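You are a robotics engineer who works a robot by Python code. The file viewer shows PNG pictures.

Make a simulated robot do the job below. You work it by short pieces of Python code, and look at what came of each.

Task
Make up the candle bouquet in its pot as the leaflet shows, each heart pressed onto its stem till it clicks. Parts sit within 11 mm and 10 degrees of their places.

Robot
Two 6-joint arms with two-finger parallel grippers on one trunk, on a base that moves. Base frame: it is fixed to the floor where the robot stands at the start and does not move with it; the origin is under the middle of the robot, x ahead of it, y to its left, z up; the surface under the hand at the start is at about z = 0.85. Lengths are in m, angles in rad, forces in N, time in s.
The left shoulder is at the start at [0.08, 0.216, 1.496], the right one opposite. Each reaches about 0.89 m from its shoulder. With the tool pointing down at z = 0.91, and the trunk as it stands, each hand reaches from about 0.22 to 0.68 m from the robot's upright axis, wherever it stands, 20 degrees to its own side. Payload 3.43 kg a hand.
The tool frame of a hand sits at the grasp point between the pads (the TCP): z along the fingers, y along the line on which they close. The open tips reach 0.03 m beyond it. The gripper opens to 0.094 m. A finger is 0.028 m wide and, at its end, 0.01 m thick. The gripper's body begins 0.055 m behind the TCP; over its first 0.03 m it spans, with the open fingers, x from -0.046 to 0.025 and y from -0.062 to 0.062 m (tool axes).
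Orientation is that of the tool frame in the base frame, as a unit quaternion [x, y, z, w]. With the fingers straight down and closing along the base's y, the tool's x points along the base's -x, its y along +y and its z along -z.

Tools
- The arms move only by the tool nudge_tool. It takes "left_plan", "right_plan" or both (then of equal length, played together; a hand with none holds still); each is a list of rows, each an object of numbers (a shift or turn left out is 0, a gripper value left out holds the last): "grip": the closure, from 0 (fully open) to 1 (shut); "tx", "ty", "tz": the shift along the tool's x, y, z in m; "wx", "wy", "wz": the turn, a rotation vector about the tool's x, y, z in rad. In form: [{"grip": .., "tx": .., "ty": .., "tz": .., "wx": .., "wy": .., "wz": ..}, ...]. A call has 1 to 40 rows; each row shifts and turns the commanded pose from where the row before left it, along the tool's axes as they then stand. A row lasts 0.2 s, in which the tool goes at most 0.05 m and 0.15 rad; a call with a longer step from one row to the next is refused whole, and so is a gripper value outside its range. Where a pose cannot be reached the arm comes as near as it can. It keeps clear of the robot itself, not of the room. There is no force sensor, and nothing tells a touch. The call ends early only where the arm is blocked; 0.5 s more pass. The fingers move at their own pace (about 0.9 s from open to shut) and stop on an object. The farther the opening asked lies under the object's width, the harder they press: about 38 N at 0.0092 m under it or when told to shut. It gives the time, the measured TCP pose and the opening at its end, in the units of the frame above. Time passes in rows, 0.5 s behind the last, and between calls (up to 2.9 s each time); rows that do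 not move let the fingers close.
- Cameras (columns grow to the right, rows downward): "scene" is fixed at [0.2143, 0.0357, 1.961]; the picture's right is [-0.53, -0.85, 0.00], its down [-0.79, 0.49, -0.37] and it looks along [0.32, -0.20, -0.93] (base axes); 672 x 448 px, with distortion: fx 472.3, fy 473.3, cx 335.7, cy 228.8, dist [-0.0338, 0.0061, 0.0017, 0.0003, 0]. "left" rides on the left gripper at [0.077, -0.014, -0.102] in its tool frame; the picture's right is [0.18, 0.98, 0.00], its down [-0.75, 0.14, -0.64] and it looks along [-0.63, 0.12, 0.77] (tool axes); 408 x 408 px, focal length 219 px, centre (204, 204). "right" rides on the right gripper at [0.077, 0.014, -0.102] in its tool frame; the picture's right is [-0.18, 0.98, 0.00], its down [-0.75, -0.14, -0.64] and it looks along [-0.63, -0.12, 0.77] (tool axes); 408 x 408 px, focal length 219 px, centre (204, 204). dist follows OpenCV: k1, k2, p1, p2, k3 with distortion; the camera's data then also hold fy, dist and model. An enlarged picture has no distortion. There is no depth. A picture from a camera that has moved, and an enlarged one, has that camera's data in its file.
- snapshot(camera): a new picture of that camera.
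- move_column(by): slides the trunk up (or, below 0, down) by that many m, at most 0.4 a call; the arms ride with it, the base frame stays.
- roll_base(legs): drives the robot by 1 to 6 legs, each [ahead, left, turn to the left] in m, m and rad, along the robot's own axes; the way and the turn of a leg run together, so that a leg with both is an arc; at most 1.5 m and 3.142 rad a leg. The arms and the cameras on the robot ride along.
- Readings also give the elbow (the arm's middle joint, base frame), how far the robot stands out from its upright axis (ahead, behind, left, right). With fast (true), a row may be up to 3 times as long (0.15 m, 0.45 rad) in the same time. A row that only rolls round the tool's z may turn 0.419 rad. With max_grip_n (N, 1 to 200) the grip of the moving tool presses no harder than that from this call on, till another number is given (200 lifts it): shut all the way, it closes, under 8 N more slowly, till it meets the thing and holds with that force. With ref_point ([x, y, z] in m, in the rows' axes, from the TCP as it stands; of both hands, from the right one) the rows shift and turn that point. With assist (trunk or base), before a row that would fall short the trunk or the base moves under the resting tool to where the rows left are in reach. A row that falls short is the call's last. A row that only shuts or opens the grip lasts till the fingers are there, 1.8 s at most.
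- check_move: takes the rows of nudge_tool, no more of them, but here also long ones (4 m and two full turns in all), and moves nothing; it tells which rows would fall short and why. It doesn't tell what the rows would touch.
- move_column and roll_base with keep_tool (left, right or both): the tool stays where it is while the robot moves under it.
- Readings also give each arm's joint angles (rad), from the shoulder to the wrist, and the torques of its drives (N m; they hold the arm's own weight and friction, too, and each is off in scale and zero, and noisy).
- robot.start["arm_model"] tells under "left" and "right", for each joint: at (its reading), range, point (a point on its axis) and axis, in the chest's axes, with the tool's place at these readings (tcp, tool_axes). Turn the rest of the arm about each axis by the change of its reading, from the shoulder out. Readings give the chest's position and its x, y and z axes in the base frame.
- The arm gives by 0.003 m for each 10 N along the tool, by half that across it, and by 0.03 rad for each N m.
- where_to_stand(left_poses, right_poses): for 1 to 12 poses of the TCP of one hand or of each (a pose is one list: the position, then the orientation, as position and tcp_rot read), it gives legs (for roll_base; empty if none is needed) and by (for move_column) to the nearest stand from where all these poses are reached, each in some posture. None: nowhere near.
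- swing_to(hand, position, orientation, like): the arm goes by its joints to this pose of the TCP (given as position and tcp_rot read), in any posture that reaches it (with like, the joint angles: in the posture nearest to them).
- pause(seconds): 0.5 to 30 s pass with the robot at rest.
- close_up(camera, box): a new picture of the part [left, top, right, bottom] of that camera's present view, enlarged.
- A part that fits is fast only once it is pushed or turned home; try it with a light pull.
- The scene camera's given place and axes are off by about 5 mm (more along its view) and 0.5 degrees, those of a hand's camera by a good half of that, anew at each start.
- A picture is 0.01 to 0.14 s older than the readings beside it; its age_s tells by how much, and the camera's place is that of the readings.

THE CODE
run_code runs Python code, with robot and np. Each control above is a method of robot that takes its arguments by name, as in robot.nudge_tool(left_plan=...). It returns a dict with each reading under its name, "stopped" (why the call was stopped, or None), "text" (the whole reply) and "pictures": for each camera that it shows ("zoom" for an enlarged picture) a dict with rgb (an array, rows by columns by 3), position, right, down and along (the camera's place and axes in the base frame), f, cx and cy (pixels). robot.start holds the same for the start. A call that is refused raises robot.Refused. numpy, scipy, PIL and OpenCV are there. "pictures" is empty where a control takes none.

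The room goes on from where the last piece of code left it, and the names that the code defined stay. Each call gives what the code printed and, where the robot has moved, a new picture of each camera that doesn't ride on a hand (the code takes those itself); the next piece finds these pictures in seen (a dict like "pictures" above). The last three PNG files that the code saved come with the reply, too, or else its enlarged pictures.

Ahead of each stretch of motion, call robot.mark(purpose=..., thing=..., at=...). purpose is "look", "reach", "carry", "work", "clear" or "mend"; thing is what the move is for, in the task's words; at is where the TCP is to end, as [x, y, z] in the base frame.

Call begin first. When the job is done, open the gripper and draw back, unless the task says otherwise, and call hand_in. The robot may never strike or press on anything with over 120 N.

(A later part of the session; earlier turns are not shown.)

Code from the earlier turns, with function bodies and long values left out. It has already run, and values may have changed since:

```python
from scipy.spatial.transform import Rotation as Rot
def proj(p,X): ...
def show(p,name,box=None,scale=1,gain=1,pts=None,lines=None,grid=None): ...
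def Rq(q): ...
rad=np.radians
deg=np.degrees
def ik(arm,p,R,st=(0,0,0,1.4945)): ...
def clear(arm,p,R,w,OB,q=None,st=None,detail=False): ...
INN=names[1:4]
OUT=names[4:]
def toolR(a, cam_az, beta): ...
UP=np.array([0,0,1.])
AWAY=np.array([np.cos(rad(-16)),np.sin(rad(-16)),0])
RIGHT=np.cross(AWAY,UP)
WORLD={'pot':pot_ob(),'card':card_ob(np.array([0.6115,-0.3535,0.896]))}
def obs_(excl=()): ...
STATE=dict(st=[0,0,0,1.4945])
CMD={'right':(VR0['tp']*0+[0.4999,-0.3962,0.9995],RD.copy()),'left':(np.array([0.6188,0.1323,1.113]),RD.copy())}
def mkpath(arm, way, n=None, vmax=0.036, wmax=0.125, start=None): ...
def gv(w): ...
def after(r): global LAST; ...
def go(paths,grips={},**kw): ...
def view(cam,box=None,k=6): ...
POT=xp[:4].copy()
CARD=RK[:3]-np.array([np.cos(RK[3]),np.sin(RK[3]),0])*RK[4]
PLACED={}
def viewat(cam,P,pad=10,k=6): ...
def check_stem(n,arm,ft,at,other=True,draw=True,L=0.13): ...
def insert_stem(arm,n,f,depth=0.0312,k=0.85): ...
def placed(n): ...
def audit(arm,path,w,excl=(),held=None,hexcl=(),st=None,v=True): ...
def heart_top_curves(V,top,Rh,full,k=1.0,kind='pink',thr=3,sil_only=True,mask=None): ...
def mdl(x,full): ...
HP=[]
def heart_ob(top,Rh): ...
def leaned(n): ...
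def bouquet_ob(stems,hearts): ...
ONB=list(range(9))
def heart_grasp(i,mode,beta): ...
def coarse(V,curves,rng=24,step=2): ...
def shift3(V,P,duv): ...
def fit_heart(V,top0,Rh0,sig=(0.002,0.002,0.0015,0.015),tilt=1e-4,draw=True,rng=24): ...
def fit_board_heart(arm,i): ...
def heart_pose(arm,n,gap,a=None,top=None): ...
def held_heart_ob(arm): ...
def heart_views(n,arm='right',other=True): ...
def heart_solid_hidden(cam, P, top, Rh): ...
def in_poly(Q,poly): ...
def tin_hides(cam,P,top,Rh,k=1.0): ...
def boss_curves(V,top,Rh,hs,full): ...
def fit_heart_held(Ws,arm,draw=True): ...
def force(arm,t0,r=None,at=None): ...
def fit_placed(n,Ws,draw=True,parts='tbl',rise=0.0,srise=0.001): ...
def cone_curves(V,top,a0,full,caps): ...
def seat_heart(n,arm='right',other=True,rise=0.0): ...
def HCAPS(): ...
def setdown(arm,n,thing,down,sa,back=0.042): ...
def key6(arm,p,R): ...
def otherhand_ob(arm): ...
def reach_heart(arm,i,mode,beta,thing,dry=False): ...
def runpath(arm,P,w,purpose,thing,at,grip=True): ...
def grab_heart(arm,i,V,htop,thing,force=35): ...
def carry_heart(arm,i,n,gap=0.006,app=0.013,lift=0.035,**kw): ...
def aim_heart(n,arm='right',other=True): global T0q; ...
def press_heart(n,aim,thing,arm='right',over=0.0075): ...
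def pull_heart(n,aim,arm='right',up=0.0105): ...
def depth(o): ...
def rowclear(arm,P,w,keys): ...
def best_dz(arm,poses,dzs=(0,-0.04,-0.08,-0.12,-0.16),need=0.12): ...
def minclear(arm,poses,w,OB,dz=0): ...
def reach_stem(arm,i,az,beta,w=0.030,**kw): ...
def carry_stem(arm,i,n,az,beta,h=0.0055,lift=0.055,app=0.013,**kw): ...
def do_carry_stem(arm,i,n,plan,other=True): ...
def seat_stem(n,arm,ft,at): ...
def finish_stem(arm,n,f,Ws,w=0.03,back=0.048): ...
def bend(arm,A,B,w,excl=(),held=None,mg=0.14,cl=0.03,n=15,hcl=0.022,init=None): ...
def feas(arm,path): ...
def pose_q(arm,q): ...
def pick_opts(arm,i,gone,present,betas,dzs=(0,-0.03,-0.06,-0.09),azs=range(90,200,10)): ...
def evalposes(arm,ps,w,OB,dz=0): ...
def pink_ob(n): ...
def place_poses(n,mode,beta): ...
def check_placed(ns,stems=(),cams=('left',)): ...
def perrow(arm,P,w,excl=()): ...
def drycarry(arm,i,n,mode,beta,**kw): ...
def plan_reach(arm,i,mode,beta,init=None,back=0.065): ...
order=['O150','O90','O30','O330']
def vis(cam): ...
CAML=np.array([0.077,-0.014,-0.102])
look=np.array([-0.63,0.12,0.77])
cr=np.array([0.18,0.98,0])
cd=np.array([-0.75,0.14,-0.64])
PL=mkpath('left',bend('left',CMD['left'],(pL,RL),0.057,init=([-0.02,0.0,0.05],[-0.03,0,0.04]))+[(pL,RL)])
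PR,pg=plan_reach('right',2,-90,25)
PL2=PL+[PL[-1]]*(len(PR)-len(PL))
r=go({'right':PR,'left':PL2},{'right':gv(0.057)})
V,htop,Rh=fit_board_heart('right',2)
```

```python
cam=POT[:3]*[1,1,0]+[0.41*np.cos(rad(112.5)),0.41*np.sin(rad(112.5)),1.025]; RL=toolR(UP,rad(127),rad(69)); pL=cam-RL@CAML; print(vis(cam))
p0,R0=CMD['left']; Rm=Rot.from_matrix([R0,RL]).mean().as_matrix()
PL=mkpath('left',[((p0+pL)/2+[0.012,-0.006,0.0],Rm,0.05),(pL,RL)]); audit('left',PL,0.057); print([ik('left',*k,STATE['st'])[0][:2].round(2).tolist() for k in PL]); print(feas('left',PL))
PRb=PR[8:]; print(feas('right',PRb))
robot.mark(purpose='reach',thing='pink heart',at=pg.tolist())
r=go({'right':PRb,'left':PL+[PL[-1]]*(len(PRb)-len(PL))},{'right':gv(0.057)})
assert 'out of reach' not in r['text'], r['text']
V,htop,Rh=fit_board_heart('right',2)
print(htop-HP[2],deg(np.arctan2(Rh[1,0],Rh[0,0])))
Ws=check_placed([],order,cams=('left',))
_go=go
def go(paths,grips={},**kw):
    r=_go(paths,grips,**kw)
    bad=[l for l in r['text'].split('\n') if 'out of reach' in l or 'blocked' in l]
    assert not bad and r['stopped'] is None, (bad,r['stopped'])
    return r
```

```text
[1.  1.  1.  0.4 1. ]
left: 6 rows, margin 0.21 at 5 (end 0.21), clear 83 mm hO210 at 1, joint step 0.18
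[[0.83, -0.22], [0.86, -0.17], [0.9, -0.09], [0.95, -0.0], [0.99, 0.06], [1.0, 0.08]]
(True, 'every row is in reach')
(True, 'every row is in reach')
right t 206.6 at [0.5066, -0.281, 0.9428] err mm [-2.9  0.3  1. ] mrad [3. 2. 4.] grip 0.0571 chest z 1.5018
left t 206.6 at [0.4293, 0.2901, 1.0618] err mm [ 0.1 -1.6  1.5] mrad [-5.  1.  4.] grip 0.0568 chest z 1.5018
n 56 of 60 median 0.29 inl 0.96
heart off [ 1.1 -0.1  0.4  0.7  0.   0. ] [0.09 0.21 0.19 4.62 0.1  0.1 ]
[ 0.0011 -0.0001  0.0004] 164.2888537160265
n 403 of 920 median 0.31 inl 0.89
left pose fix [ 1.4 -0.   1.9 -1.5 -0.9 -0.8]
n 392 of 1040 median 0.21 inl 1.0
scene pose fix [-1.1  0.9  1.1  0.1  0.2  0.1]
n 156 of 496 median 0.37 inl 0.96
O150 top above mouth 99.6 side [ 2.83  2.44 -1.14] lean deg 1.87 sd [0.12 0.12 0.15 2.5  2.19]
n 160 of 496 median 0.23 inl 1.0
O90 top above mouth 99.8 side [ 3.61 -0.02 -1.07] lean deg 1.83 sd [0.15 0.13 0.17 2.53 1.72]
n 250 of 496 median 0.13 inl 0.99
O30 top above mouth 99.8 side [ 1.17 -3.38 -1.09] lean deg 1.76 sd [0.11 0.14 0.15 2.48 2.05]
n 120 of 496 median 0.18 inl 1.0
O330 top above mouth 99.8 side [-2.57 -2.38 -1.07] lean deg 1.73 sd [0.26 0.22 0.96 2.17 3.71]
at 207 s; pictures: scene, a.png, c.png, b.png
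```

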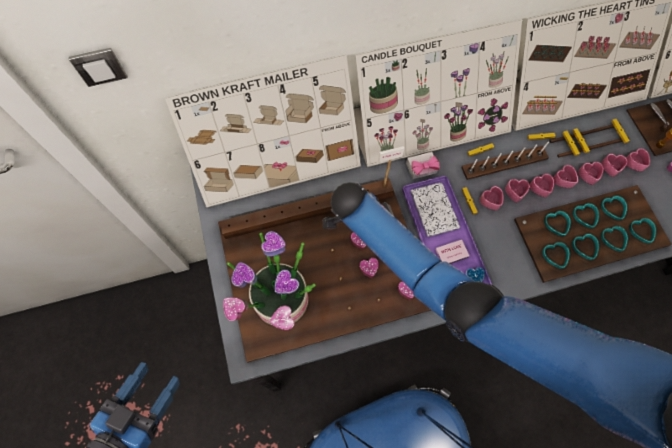

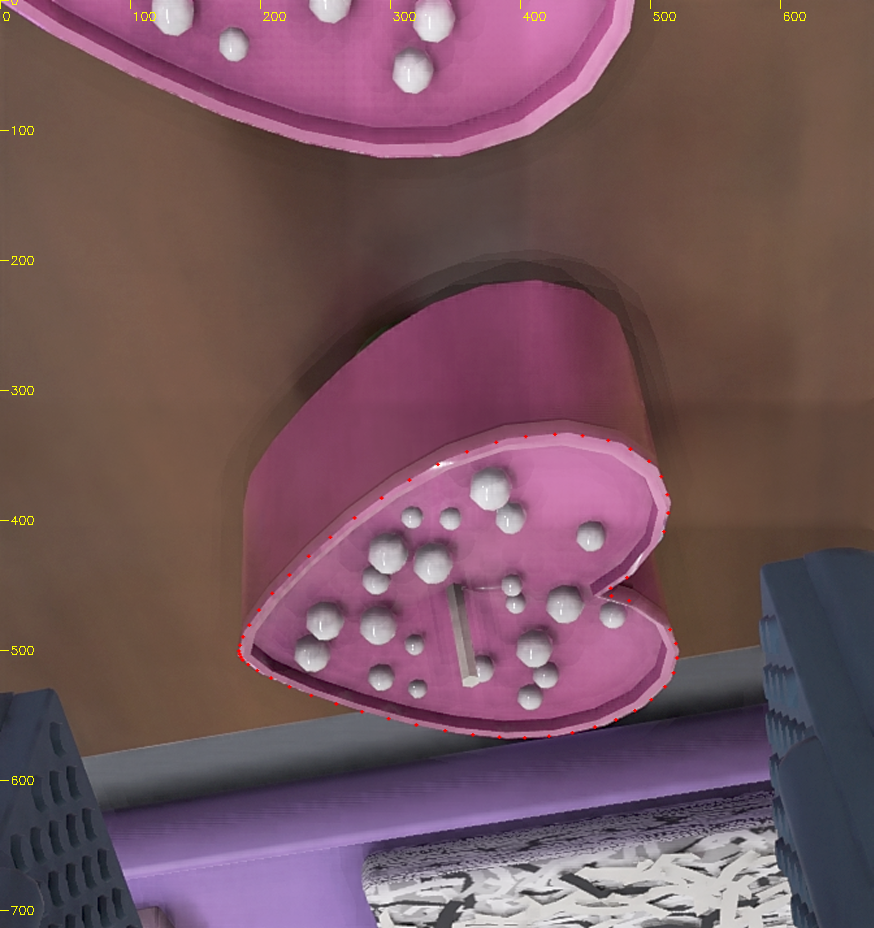

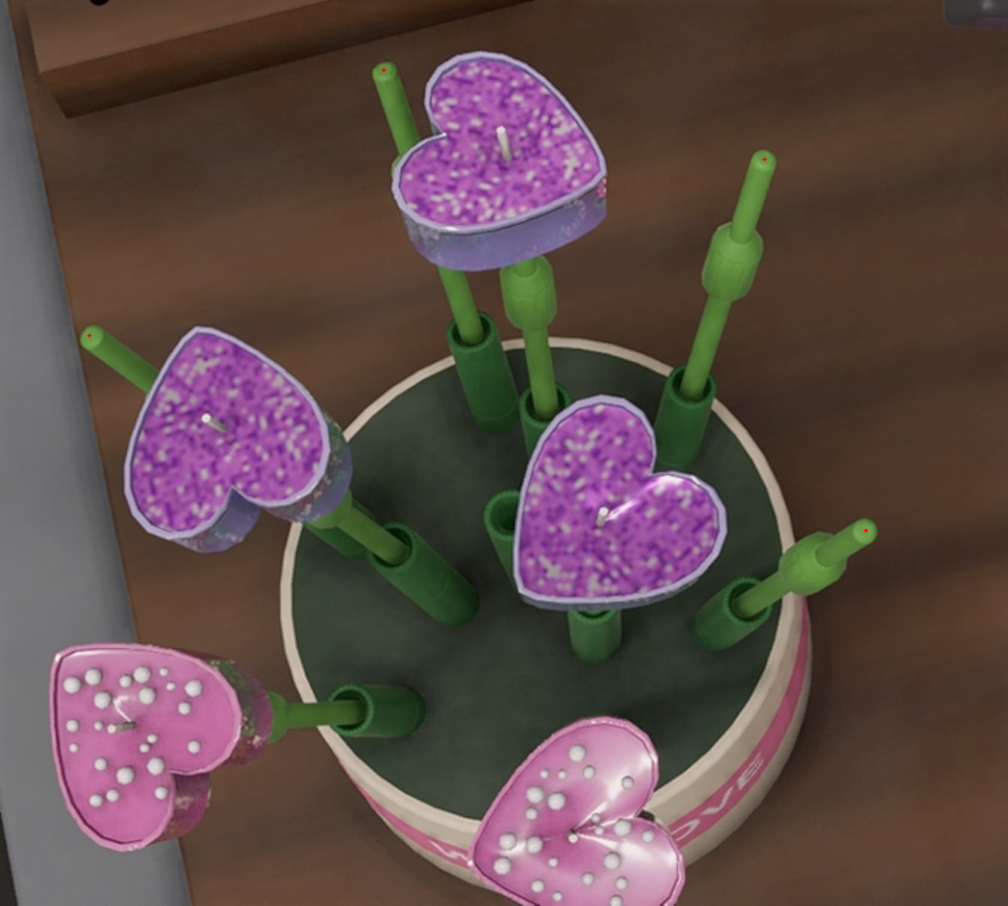

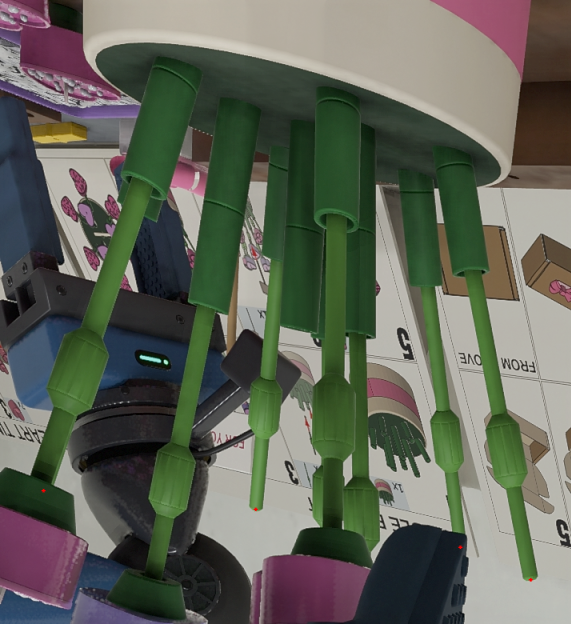

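```python
grab_heart('right',2,V,htop,'pink heart')
e=np.array(LAST['right_position'])-CMD['right'][0]; print(e)
CMD['right']=(CMD['right'][0]+[-0.002,0,0],CMD['right'][1])
P,at_=carry_heart('right',2,'O150',gap=0.006,init=([0.06,-0.03,0.1],[0.11,0.01,0.09]))
perrow('right',P,0.043,['bh2']); ok=feas('right',P); print(ok); print(np.array([p for p,_ in P]).round(3)[::2]); print([ik('right',*k,STATE['st'])[0].round(2).tolist() for k in P[::5]])
```

```text
right: 4 rows, margin 0.32 at 3 (end 0.32), clear 3 mm bh2 at 2, joint step 0.09
right t 208.8 at [0.5061, -0.2984, 0.9044] err mm [-1.7 -0.4  0.5] mrad [3. 2. 4.] grip 0.0417 chest z 1.5018
[-0.0017 -0.0004  0.0005]
bend cost 1.77 [ 0.06 -0.05  0.08  0.09  0.06  0.03  0.11 -0.02  0.1   0.09  0.03 -0.03]
right: 26 rows, margin 0.25 at 9 (end 0.29), clear 24 mm hI180 at 25, joint step 0.14
 held: 26 27 27 27 31 32 37 44 48 54 61 69 76 84 92 101 108 108 101 94 87 81 75 71 67 64 63 62 58 50 44 38 33 28 25 22 21 22 23 24 29 35 33 28 22 18 16 14 12 9sO150 6sO150
0.42/33 0.46/42 0.39/42 0.36/44 0.32/36 0.30/34 0.28/31 0.26/37 0.25/32 0.25/27 0.25/35 0.26/42 0.27/52 0.29/64 0.31/54 0.33/39 0.35/30 0.33/30 0.31/35 0.30/37 0.31/36 0.32/33 0.33/30 0.31/29 0.29/27 0.29/24
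(True, 'every row is in reach')
[[ 0.506 -0.298  0.912]
 [ 0.515 -0.288  0.955]
 [ 0.535 -0.265  0.989]
 [ 0.555 -0.239  1.021]
 [ 0.573 -0.209  1.05 ]
 [ 0.589 -0.176  1.076]
 [ 0.601 -0.142  1.097]
 [ 0.61  -0.105  1.114]
 [ 0.613 -0.067  1.126]
 [ 0.61  -0.028  1.134]
 [ 0.602  0.011  1.136]
 [ 0.587  0.05   1.134]
 [ 0.574  0.073  1.125]]
[[-0.25, 0.61, 0.0, 0.67, -0.4, -1.46, 2.04], [-0.28, 0.67, 0.0, 0.89, -0.28, -1.71, 1.52], [-0.35, 0.85, 0.0, 0.8, -0.14, -1.75, 1.0], [-0.45, 1.01, 0.0, 0.63, -0.04, -1.68, 0.52], [-0.58, 1.07, 0.0, 0.56, 0.02, -1.58, 0.05], [-0.68, 1.01, 0.0, 0.63, 0.03, -1.53, -0.24]]
at 209 s; pictures: scene
```

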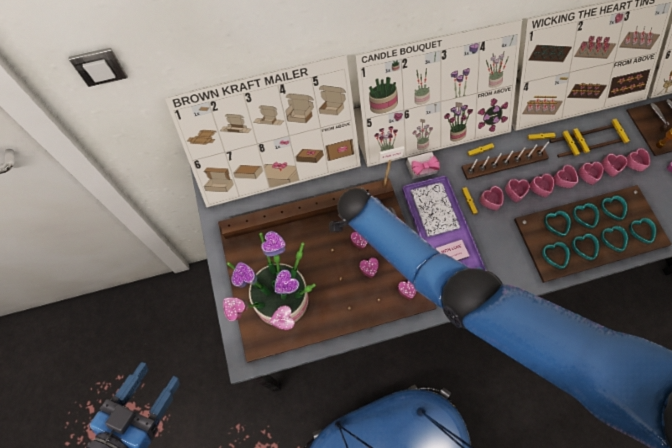

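```python
runpath('right',P,0,'carry','pink heart',at_,grip=False); WORLD.pop('bh2'); ONB.remove(2)
aim=aim_heart('O150','right')
Vv=view('right',[60,0,340,260]); show(Vv,'c.png',gain=1.3,scale=0.55)
```

```text
right t 214.4 at [0.5726, 0.071, 1.1207] err mm [ 0.5 -0.5  2.1] mrad [9. 4. 4.] grip 0.0417 chest z 1.5018
n 71 of 1040 median 0.51 inl 1.0
right pose fix [ 0.8  1.4 -2.2  2.6  1.8  1.4]
n 400 of 920 median 0.3 inl 0.91
left pose fix [ 1.4  0.1  1.8 -1.9 -0.8 -1. ]
n 57 of 168 median 0.15 inl 0.88
held heart fix [-0.4 -0.2  1.9 -3.5 -1.4] sd [0.2 0.3 0.1 8.2 7.4]
n 130 of 496 median 0.35 inl 1.0
O150 top above mouth 99.7 side [ 3.21  2.06 -1.14] lean deg 1.91 sd [0.11 0.13 0.15 2.49 2.28]
stem top moved [ 0.4 -0.4  0.1]
>> gap 9.0 side [-1.24  0.33  0.23] angle [-0.18 -0.16  0.08] turn 0.3
at 214 s; pictures: scene, a.png, b.png, c.png
```

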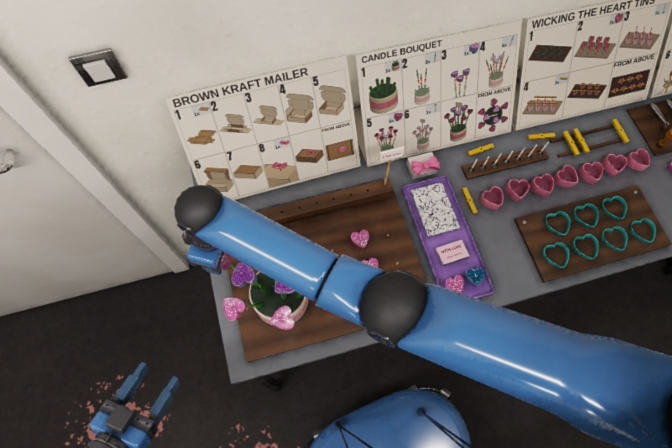

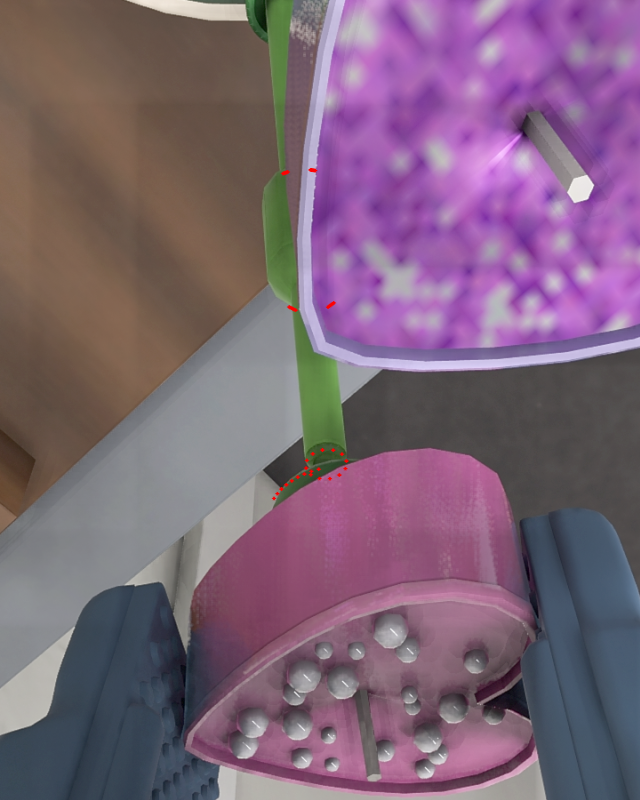

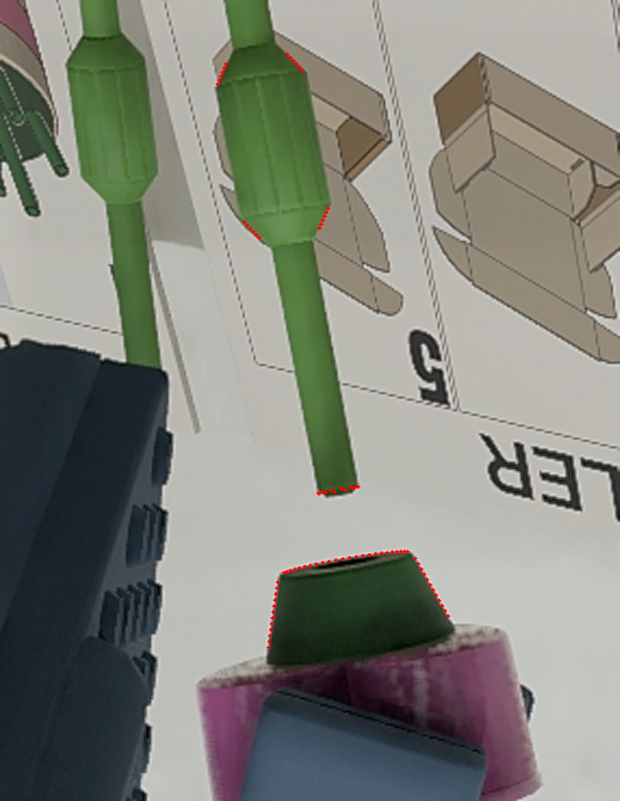

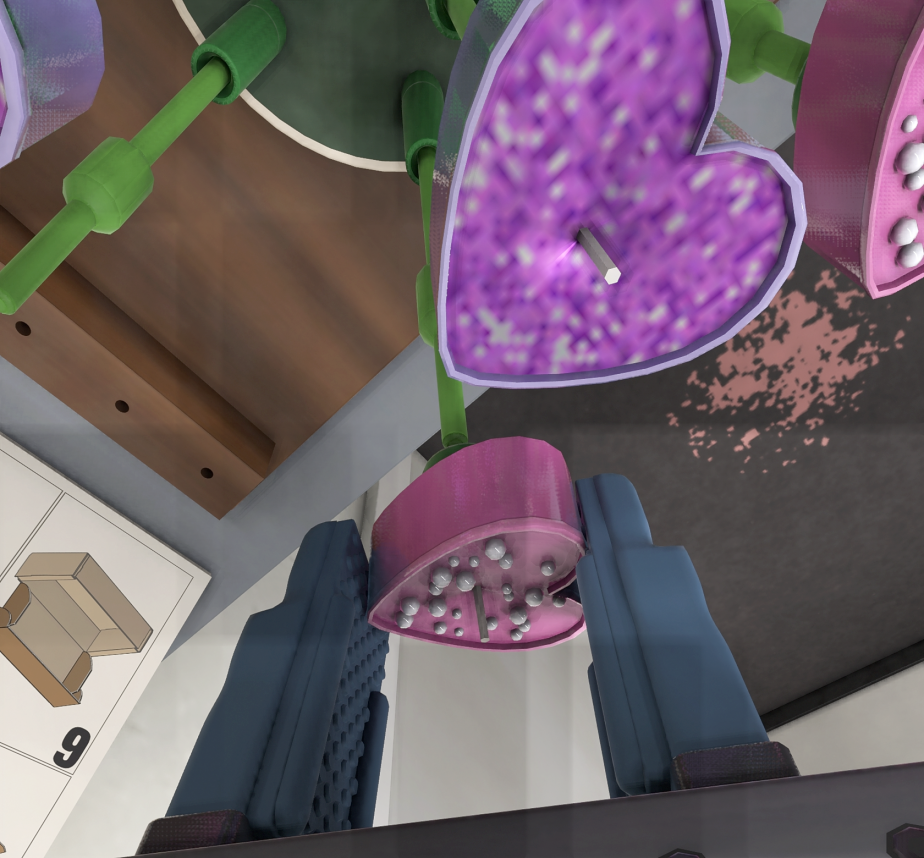

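```python
o=press_heart('O150',aim,'pink heart','right'); print(depth(o))
if depth(o)>0.0101: o=pull_heart('O150',aim,'right'); print(depth(o))
```

```text
right t 216.2 at [0.5694, 0.0653, 1.1021] err mm [3.8 0.8 8.9] mrad [ 9. -7.  3.] grip 0.0417 chest z 1.5017
force [ -1.2  -0.3 -12.5] along 12.2
n 114 of 1040 median 0.62 inl 0.89
right pose fix [ 1.2  0.4  0.   0.3 -0.1  0.5]
n 408 of 920 median 0.33 inl 0.89
left pose fix [ 0.4 -0.3  0.9 -1.2 -0.7 -0.9]
n 40 of 168 median 0.09 inl 1.0
held heart fix [ 0.  -0.1 -1.5  2.9  0.8] sd [0.4 0.6 0.1 8.  7.9]
n 104 of 400 median 0.3 inl 1.0
O150 top above mouth 99.2 side [ 2.89  0.93 -0.83] lean deg 1.54 sd [ 1.48  2.23  0.17 17.   14.44]
>> boss below tip mm 10.41 side [-0.34  0.5  -0.03] boss above mouth 88.79 angle [ 0.25  0.3  -0.13]
0.010408950393900687
right t 217.3 at [0.5692, 0.066, 1.1055] err mm [ 1.1 -0.8  2.4] mrad [ 1. -4.  3.] grip 0.0417 chest z 1.5011
force [-1.1  0.6  1. ]
n 106 of 1040 median 0.55 inl 0.89
right pose fix [ 0.1  1.  -0.1 -0.2  3.2 -0.5]
n 400 of 920 median 0.34 inl 0.9
left pose fix [ 0.8  0.   1.5 -1.3 -1.  -1.8]
n 40 of 168 median 0.08 inl 1.0
held heart fix [ 0.1 -0.1 -1.4  2.9  0.7] sd [0.4 0.6 0.1 8.  7.9]
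n 104 of 400 median 0.26 inl 1.0
O150 top above mouth 102.3 side [ 3.27  0.64 -0.85] lean deg 1.7 sd [ 1.49  2.24  0.18 17.06 14.54]
>> boss below tip mm 10.35 side [-0.59  0.82 -0.03] boss above mouth 91.92 angle [ 0.59  0.3  -0.22]
0.010352770629453254
at 217 s; pictures: scene, a.png, b.png
```

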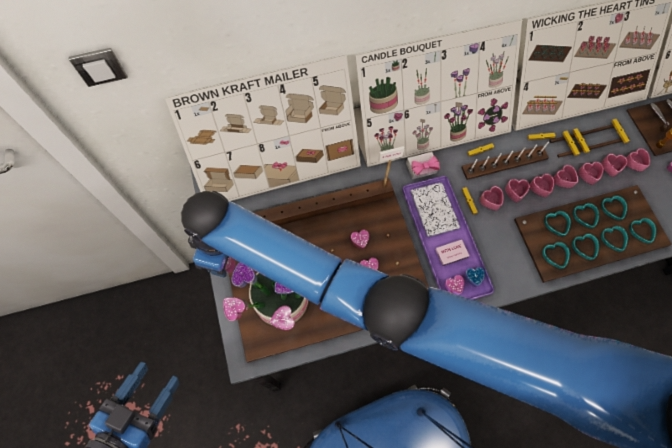

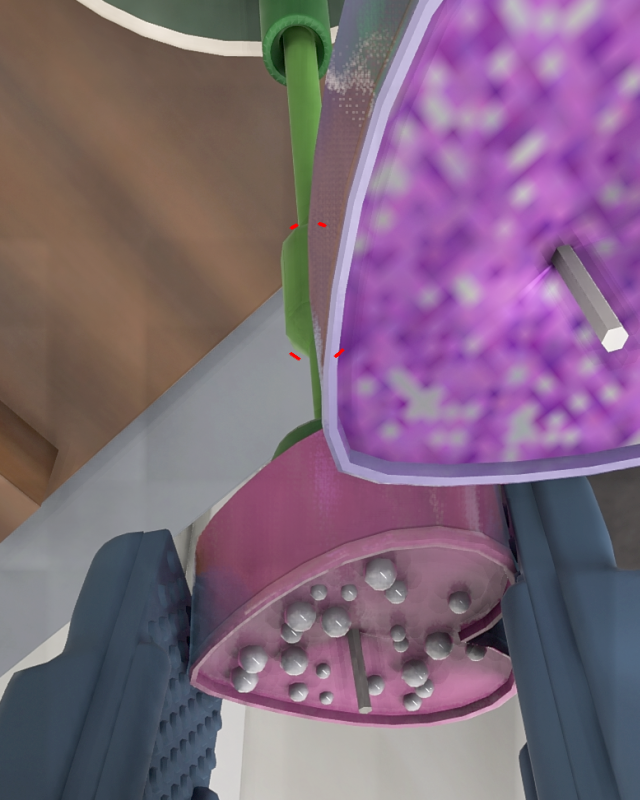

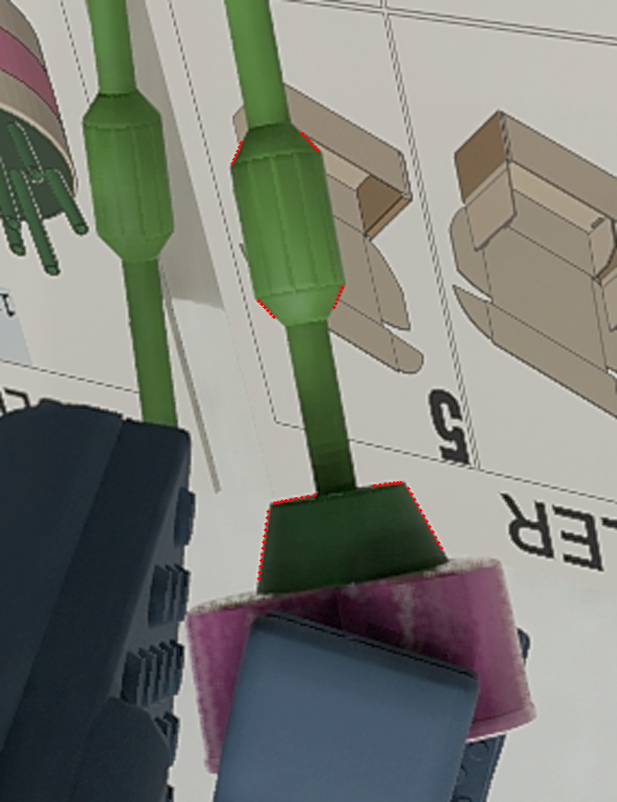

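```python
setdown('right','O150','pink heart',0.0048,aim[2],back=0.036)
for i in ONB:
    OBp=obs_(['bh%d'%i])
    for b in (12,15,18,20):
        p,R=heart_grasp(i,-90,b); m,c=evalposes('right',[(p,R),(p+UP*0.035,R),(p-R[:,2]*0.06,R)],0.057,OBp); m2,c2=evalposes('right',place_poses('O90',-90,b),0.057,obs_(['sO90']))
        print(i,b,'%.2f/%d %.2f/%d'%(m,c*1000,m2,c2*1000),ik('right',p,R,STATE['st'])[0].round(2))
P,pg=plan_reach('right',8,-90,19,init=([0.03,-0.05,0.08],[0.03,-0.05,0.12]))
print([ik('right',*k,STATE['st'])[0].round(2).tolist() for k in P[::4]])
P2=drycarry('right',8,'O90',-90,19,init=([0.05,-0.05,0.08],[0.10,-0.05,0.06]))
```

```text
right t 217.8 at [0.5691, 0.0662, 1.1022] err mm [2.1 0.4 3.7] mrad [ 1. -4.  3.] grip 0.0417 chest z 1.5013
force [-0.6  0.5 -3.9]
right: 4 rows, margin 0.30 at 0 (end 0.30), clear 15 mm hI180 at 0, joint step 0.06
right t 219.8 at [0.5649, 0.063, 1.1373] err mm [ 0.6 -0.1  3. ] mrad [ 1. -4.  3.] grip 0.0568 chest z 1.5012
1 12 0.39/10 -0.34/17 [-0.29  0.64  0.    0.64 -0.19 -1.37  2.05]
1 15 0.31/10 0.04/15 [-0.31  0.68  0.    0.56 -0.24 -1.36  2.08]
1 18 0.18/9 0.30/14 [-0.33  0.74  0.    0.43 -0.29 -1.33  2.13]
Traceback (most recent call last):
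  File "code131", line 6, in <module>
    print(i,b,'%.2f/%d %.2f/%d'%(m,c*1000,m2,c2*1000),ik('right',p,R,STATE['st'])[0].round(2))
                                                      ^^^^^^^^^^^^^^^^^^^^^^^^^^^^^^^^^^^^
AttributeError: 'NoneType' object has no attribute 'round'
at 220 s; pictures: scene
```

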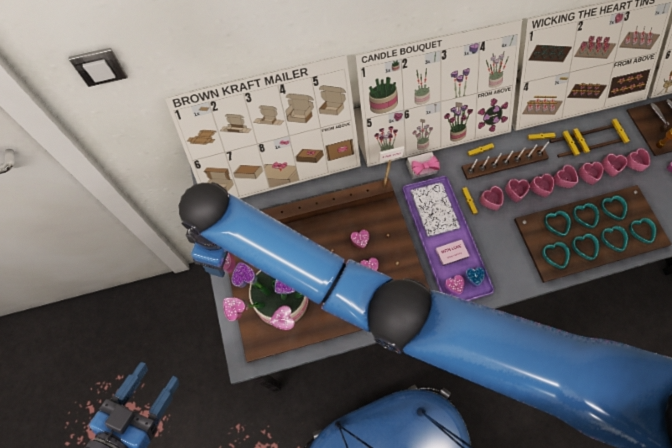

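```python
for i in ONB:
    OBp=obs_(['bh%d'%i])
    for b in (16,17,18,20):
        p,R=heart_grasp(i,-90,b); m,c=evalposes('right',[(p,R),(p+UP*0.035,R),(p-R[:,2]*0.06,R)],0.057,OBp); m2,c2=evalposes('right',place_poses('O90',-90,b),0.057,obs_(['sO90']))
        q=ik('right',p,R,STATE['st'])[0]
        print(i,b,'%.2f/%d %.2f/%d'%(m,c*1000,m2,c2*1000),None if q is None else q.round(2),min((round(1000*clear('right',p,R,0.057,WORLD[k],q,STATE['st'])),k) for k in WORLD if k!='bh%d'%i))
for i in ONB:
    for b in (20,25,30):
        p,R=heart_grasp(i,90,b); m,c=evalposes('right',[(p,R),(p+UP*0.035,R),(p-R[:,2]*0.06,R)],0.057,obs_(['bh%d'%i])); print('mode 90',i,b,'%.2f/%d'%(m,c*1000),ik('right',p,R,STATE['st'])[0].round(2))
```

```text
1 16 0.27/10 0.17/15 [-0.32  0.7   0.    0.52 -0.26 -1.35  2.1 ] (10, 'bh4')
1 17 0.23/10 0.24/14 [-0.32  0.72  0.    0.48 -0.27 -1.34  2.11] (10, 'bh4')
1 18 0.18/9 0.30/14 [-0.33  0.74  0.    0.43 -0.29 -1.33  2.13] (10, 'bh4')
1 20 -0.30/9 0.28/13 None (10, 'bh4')
4 16 0.23/-9 0.17/15 [-0.39  0.38  0.    1.06 -0.24 -1.59  2.11] (12, 'bh1')
4 17 0.23/-10 0.24/14 [-0.39  0.39  0.    1.05 -0.26 -1.59  2.11] (12, 'bh1')
4 18 0.23/-11 0.30/14 [-0.4   0.4   0.    1.03 -0.27 -1.6   2.12] (12, 'bh1')
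4 20 0.23/-15 0.28/13 [-0.41  0.41  0.    1.   -0.3  -1.6   2.14] (10, 'sO30')
8 16 0.14/44 0.17/15 [-0.32  0.07  0.    1.49 -0.25 -1.69  2.01] (45, 'bh4')
8 17 0.14/44 0.24/14 [-0.33  0.08  0.    1.48 -0.27 -1.69  2.02] (44, 'bh4')
8 18 0.13/44 0.30/14 [-0.34  0.08  0.    1.47 -0.28 -1.7   2.03] (44, 'bh4')
8 20 0.12/43 0.28/13 [-0.35  0.09  0.    1.45 -0.31 -1.71  2.04] (44, 'bh4')
mode 90 1 20 0.47/9 [-0.07  0.47  0.    0.91  0.35 -1.32 -1.44]
mode 90 1 25 0.49/9 [-0.04  0.47  0.    0.89  0.45 -1.31 -1.5 ]
mode 90 1 30 0.51/8 [-0.    0.47  0.    0.86  0.54 -1.29 -1.57]
mode 90 4 20 0.39/12 [-0.11  0.22  0.    1.29  0.34 -1.43 -1.36]
mode 90 4 25 0.41/11 [-0.07  0.21  0.    1.28  0.43 -1.41 -1.42]
mode 90 4 30 0.43/11 [-0.03  0.21  0.    1.25  0.52 -1.39 -1.48]
mode 90 8 20 0.29/46 [ 0.04 -0.03  0.    1.6   0.35 -1.53 -1.49]
mode 90 8 25 0.30/46 [ 0.09 -0.03  0.    1.57  0.44 -1.53 -1.55]
mode 90 8 30 0.30/46 [ 0.14 -0.03  0.    1.54  0.52 -1.52 -1.61]
at 220 s; pictures: none, as the robot has not moved
```

```python
P,pg=plan_reach('right',1,-90,17,init=([0.06,0.0,0.11],[0.04,-0.04,0.08]))
print([ik('right',*k,STATE['st'])[0].round(2).tolist() for k in P[::4]])
P2=drycarry('right',1,'O90',-90,17,init=([0.03,-0.03,0.06],[0.06,-0.03,0.06]))
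```

```text
bend cost 2.35 [ 0.09  0.02  0.12  0.03  0.02  0.12  0.06 -0.1   0.07  0.28  0.14 -0.07]
right: 25 rows, margin 0.24 at 13 (end 0.48), clear 12 mm hO150 at 0, joint step 0.13
0.31/11hO150 0.32/14hO150 0.34/20 0.33/25 0.32/29 0.31/29 0.30/32 0.28/33 0.27/33 0.26/37 0.25/41 0.25/50 0.25/62 0.24/65 0.25/54 0.25/45 0.26/35 0.27/28 0.29/29 0.31/29 0.33/28 0.35/31 0.38/32 0.45/28 0.48/20
(True, 'every row is in reach') other hand 0.196
[[ 0.567  0.06   1.136]
 [ 0.581  0.039  1.147]
 [ 0.594  0.009  1.153]
 [ 0.602 -0.023  1.151]
 [ 0.605 -0.057  1.142]
 [ 0.604 -0.089  1.129]
 [ 0.599 -0.12   1.11 ]
 [ 0.591 -0.149  1.088]
 [ 0.58  -0.173  1.062]
 [ 0.566 -0.193  1.034]
 [ 0.55  -0.206  1.003]
 [ 0.532 -0.212  0.972]
 [ 0.527 -0.219  0.945]]
[[-0.66, 0.95, 0.0, 0.79, 0.03, -1.64, -0.22], [-0.57, 1.02, 0.0, 0.7, 0.03, -1.69, 0.12], [-0.47, 1.0, 0.0, 0.71, 0.03, -1.73, 0.5], [-0.38, 0.93, 0.0, 0.76, 0.02, -1.76, 0.9], [-0.33, 0.82, 0.0, 0.82, -0.05, -1.75, 1.32], [-0.32, 0.7, 0.0, 0.85, -0.17, -1.68, 1.78], [-0.34, 0.65, 0.0, 0.74, -0.26, -1.53, 2.08]]
bend cost 0.81 [ 0.04 -0.04  0.02  0.11  0.07 -0.03  0.04 -0.08  0.06  0.04  0.02 -0.  ]
right: 17 rows, margin 0.25 at 15 (end 0.25), clear 17 mm hI60 at 16, joint step 0.17
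 held: 31 33 34 43 53 63 73 79 83 88 94 101 108 102 96 91 86 80 75 70 66 63 62 52 44 34 27 20 16 13 12 9sO90 6sO90
0.32/20 0.47/23 0.44/34 0.41/32 0.38/30 0.35/34 0.33/31 0.31/32 0.29/42 0.28/51 0.28/62 0.28/63 0.29/43 0.32/30 0.29/27 0.25/20 0.25/17hI60
[[ 0.524 -0.23   0.915]
 [ 0.536 -0.225  0.959]
 [ 0.56  -0.211  0.999]
 [ 0.579 -0.193  1.038]
 [ 0.593 -0.167  1.072]
 [ 0.602 -0.134  1.1  ]
 [ 0.605 -0.089  1.12 ]
 [ 0.603 -0.037  1.13 ]
 [ 0.598 -0.023  1.119]]
at 220 s; pictures: scene
```

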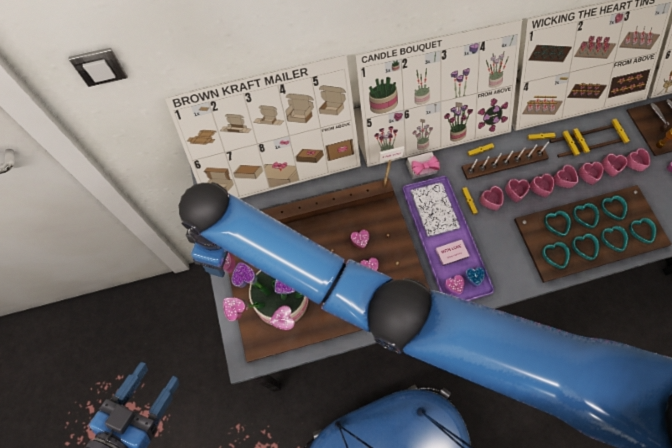

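```python
robot.mark(purpose='reach',thing='pink heart',at=pg.tolist())
r=go({'right':P,'left':[CMD['left']]*len(P)},{'right':gv(0.057),'left':gv(0.073)})
V,htop,Rh=fit_board_heart('right',1)
print(htop-HP[1],deg(np.arctan2(Rh[1,0],Rh[0,0])))
Ws=check_placed(['O150'],['O90','O30'],cams=('left',))
```

```text
right t 225.2 at [0.5274, -0.2187, 0.946] err mm [0.3 0.2 1.5] mrad [5. 2. 2.] grip 0.0568 chest z 1.5012
left t 225.2 at [0.4306, 0.2909, 1.0609] err mm [ 1.4 -0.8  0.6] mrad [ 2. -4.  2.] grip 0.0728 chest z 1.5012
n 56 of 60 median 0.29 inl 0.95
heart off [ 0.2 -0.3  0.4  0.7  0.  -0. ] [0.09 0.18 0.21 4.54 0.1  0.1 ]
[ 0.0002 -0.0003  0.0004] 164.28995927471198
n 405 of 920 median 0.27 inl 0.91
left pose fix [-0.1  0.2  0.8 -0.2 -1.7  0. ]
n 392 of 1040 median 0.2 inl 1.0
scene pose fix [-1.1  0.8  1.   0.1  0.2  0.1]
n 178 of 496 median 0.31 inl 0.98
O90 top above mouth 99.6 side [ 3.64 -0.23 -1.09] lean deg 1.86 sd [0.14 0.14 0.17 2.37 1.7 ]
n 253 of 496 median 0.13 inl 0.98
O30 top above mouth 99.8 side [ 1.11 -3.42 -1.1 ] lean deg 1.83 sd [0.11 0.14 0.14 2.41 2.04]
n 56 of 60 median 0.28 inl 0.96
>> O150 off nominal mm 5.6 tilt deg 2.1 turn deg 0.5
at 225 s; pictures: scene, a.png, c.png, b.png
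```

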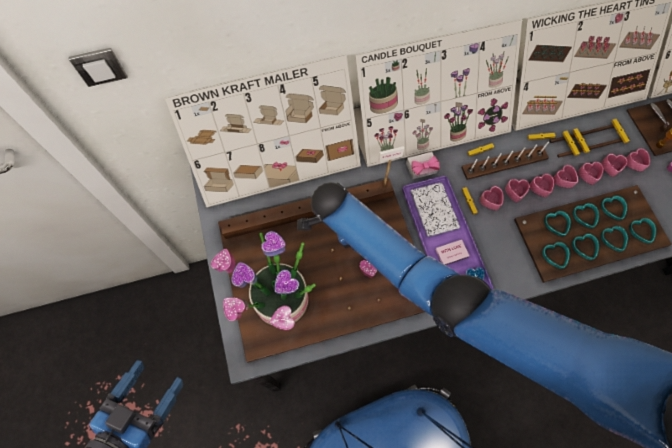

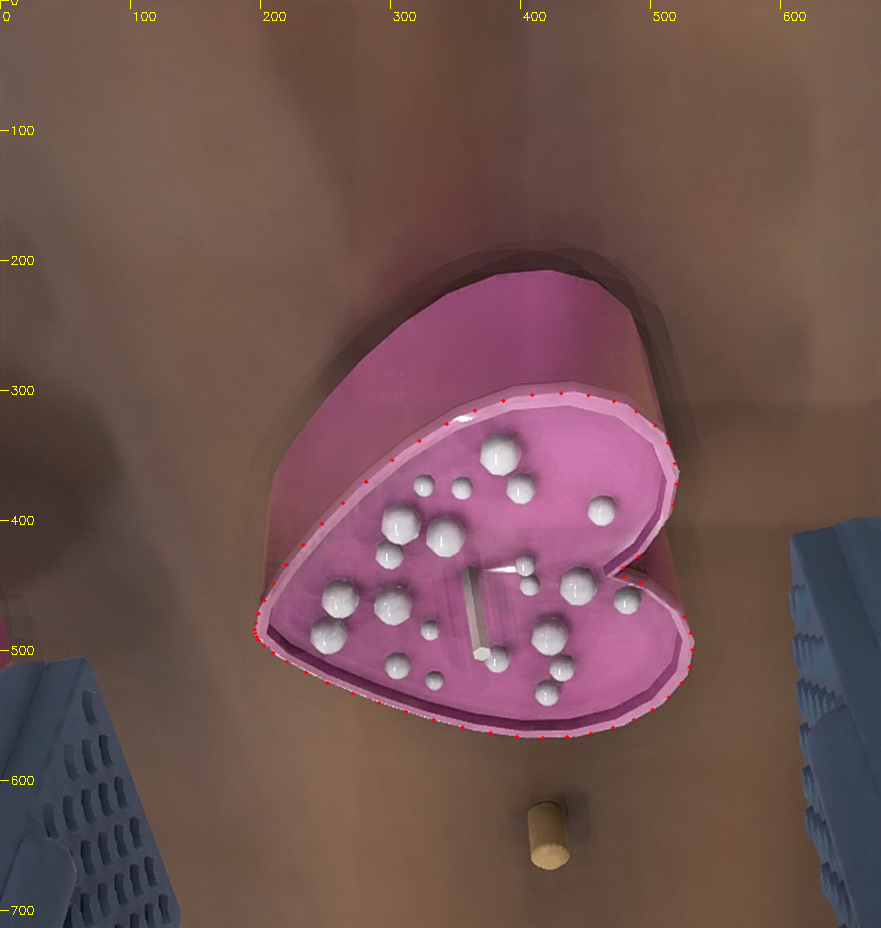

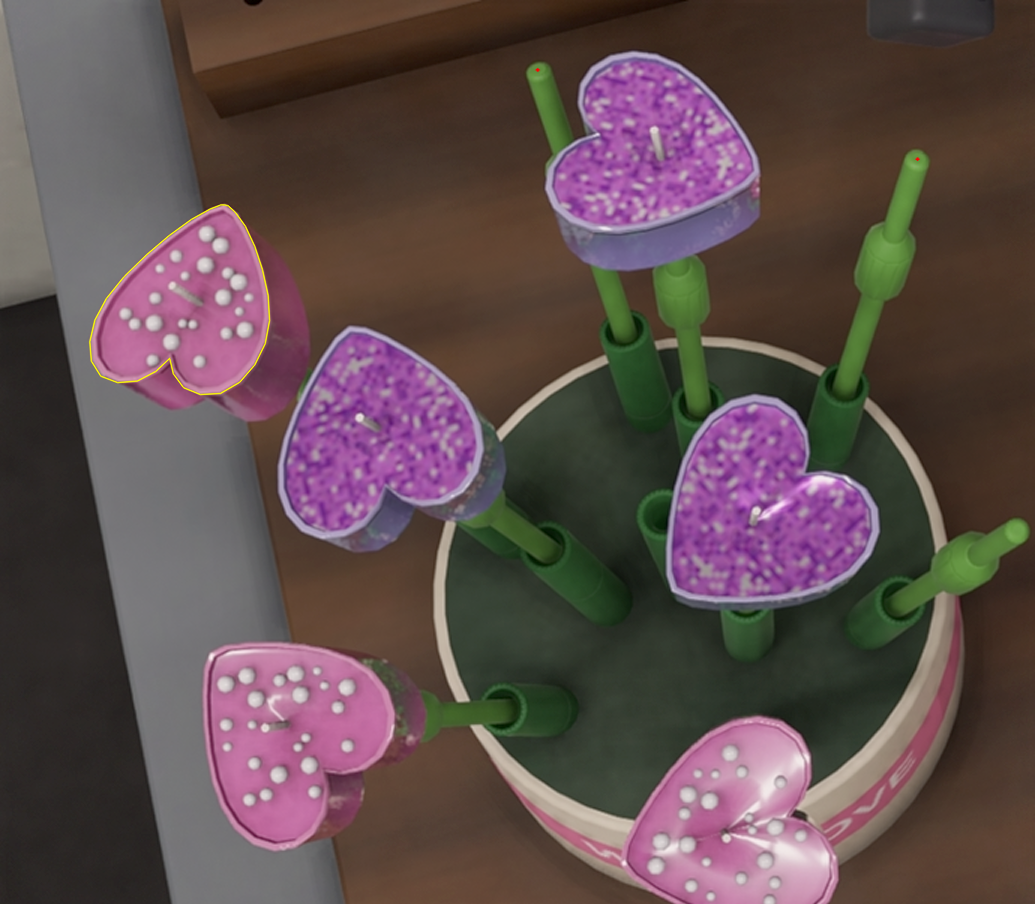

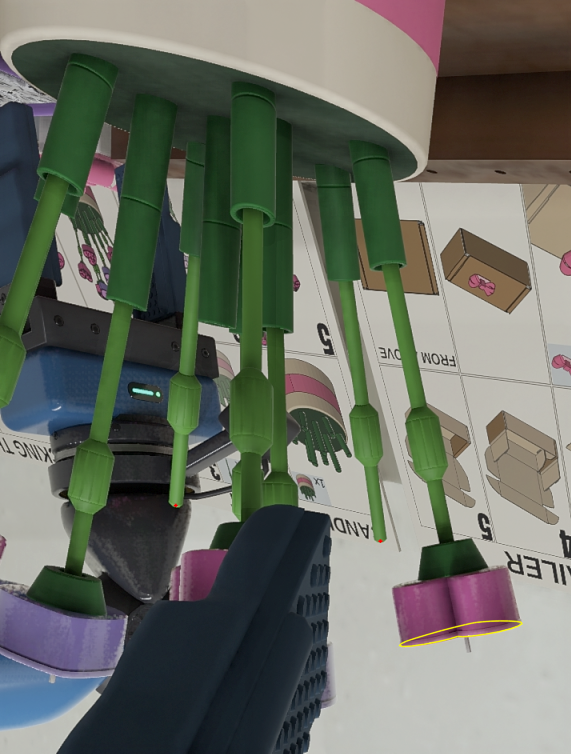

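```python
try:
    VC3=viewat('right',np.array([CARD+UP*h+RIGHT*s+AWAY*t for h in (-0.02,0.10) for s in (-0.02,0.09) for t in (-0.03,0.03)]),6); show(VC3,'c.png',gain=1.2,pts=[proj(VC3,CARD)])
except Exception as e: print(e)
grab_heart('right',1,V,htop,'pink heart')
P,at_=carry_heart('right',1,'O90',gap=0.005,init=([0.04,-0.04,0.02],[0.04,-0.08,0.06]))
perrow('right',P,0.043,['bh1']); ok=feas('right',P); print(ok); m,c=audit('right',P,0.043,excl=['bh1'],v=False)
assert ok[0] and m>0.08 and c>0.010
runpath('right',P,0,'carry','pink heart',at_,grip=False); WORLD.pop('bh1'); ONB.remove(1)
aim=aim_heart('O90','right')
```

```text
right: 4 rows, margin 0.20 at 3 (end 0.20), clear 5 mm bh1 at 3, joint step 0.10
right t 227.6 at [0.5244, -0.2305, 0.9052] err mm [-0.   0.3  0.7] mrad [7. 5. 0.] grip 0.0416 chest z 1.5012
bend cost 0.79 [ 0.04 -0.05  0.02  0.11  0.07 -0.04  0.04 -0.07  0.07  0.05  0.03 -0.01]
right: 17 rows, margin 0.22 at 15 (end 0.22), clear 17 mm hI60 at 16, joint step 0.18
 held: 32 33 35 42 52 62 73 78 82 87 93 100 107 101 95 89 84 78 73 68 65 62 59 50 42 33 26 19 16 13 11sO90 8sO90 5sO90
0.30/19bh4 0.46/23 0.45/35 0.42/33 0.39/30 0.36/34 0.34/30 0.32/31 0.30/42 0.29/52 0.28/63 0.29/59 0.30/41 0.33/30 0.27/26 0.22/20 0.22/17hI60
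(True, 'every row is in reach')
right t 231.5 at [0.5992, -0.0251, 1.1191] err mm [ 1.  -1.6  1.3] mrad [ 4.  4. -2.] grip 0.0416 chest z 1.5012
n 196 of 1040 median 0.49 inl 0.88
right pose fix [-0.4 -0.6 -0.5  1.2  0.4 -0.3]
n 397 of 920 median 0.3 inl 0.91
left pose fix [-0.2  0.2  0.7 -0.5 -1.5 -0.1]
n 48 of 168 median 0.11 inl 1.0
held heart fix [ 0.4  0.3  0.9 -0.1  1.4] sd [0.4 0.6 0.1 9.5 7.7]
n 243 of 496 median 0.37 inl 0.98
O90 top above mouth 99.7 side [ 3.79 -0.37 -1.15] lean deg 1.97 sd [0.13 0.1  0.15 2.62 1.19]
stem top moved [ 0.2 -0.1 -0. ]
>> gap 6.7 side [ 0.22  0.44 -0.03] angle [-0.17 -0.01  0.05] turn -0.1
at 231 s; pictures: scene, c.png, a.png, b.png
```

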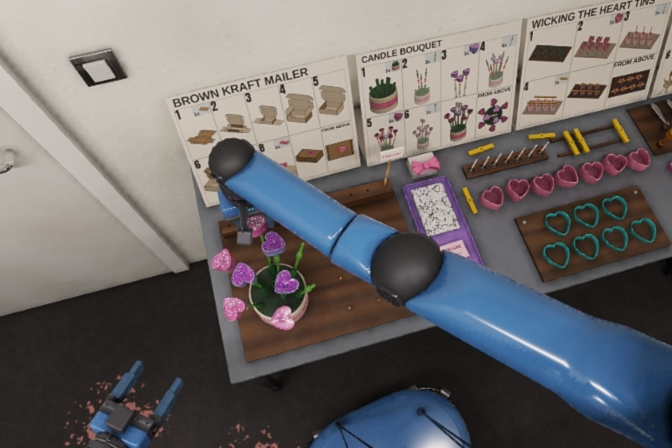

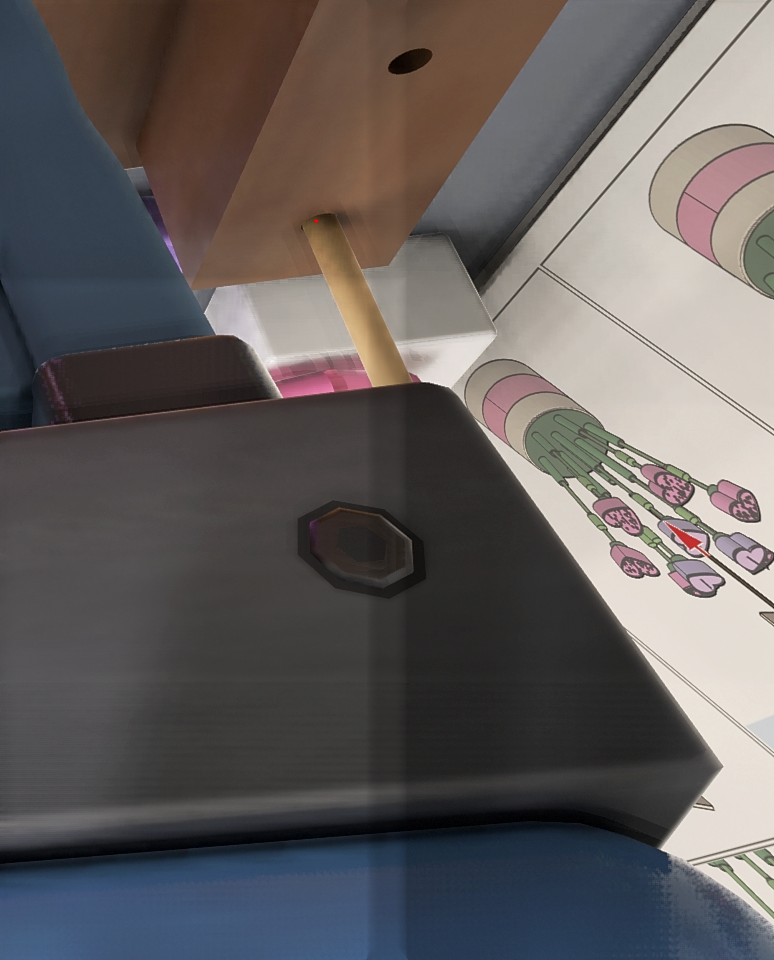

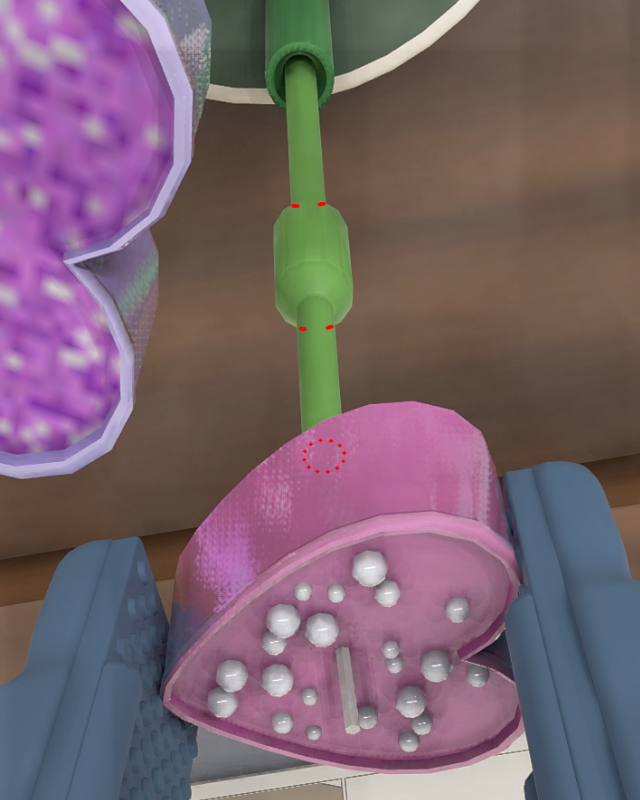

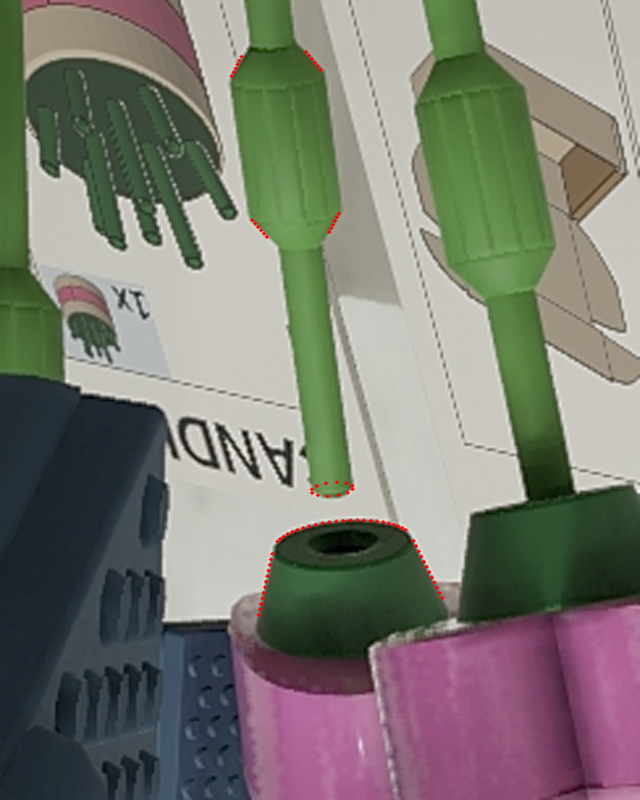

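```python
o=press_heart('O90',aim,'pink heart','right'); print(depth(o))
if depth(o)>0.0101: o=pull_heart('O90',aim,'right'); print(depth(o))
```

```text
right t 233.1 at [0.5914, -0.0224, 1.1028] err mm [ 2.5 -0.7  8. ] mrad [-1. -8. -2.] grip 0.0416 chest z 1.5018
force [ -3.6   2.3 -11.3] along 12.0
n 242 of 1040 median 0.48 inl 0.81
right pose fix [-0.9  0.4  0.   0.9 -1.   1.3]
n 407 of 920 median 0.3 inl 0.92
left pose fix [ 1.4 -0.8  1.1 -1.6 -0.3 -1. ]
n 40 of 168 median 0.1 inl 1.0
held heart fix [ 0.2  0.1 -0.2  0.3  0.6] sd [0.4 0.6 0.1 9.5 7.7]
n 208 of 400 median 0.32 inl 0.97
O90 top above mouth 99.1 side [ 1.39  1.78 -0.26] lean deg 1.07 sd [0.17 0.11 0.17 3.11 1.3 ]
>> boss below tip mm 10.09 side [ 0.6  -0.67 -0.23] boss above mouth 89.05 angle [-0.86 -0.54  0.23]
0.010090885107665072
at 233 s; pictures: scene, a.png, b.png
```

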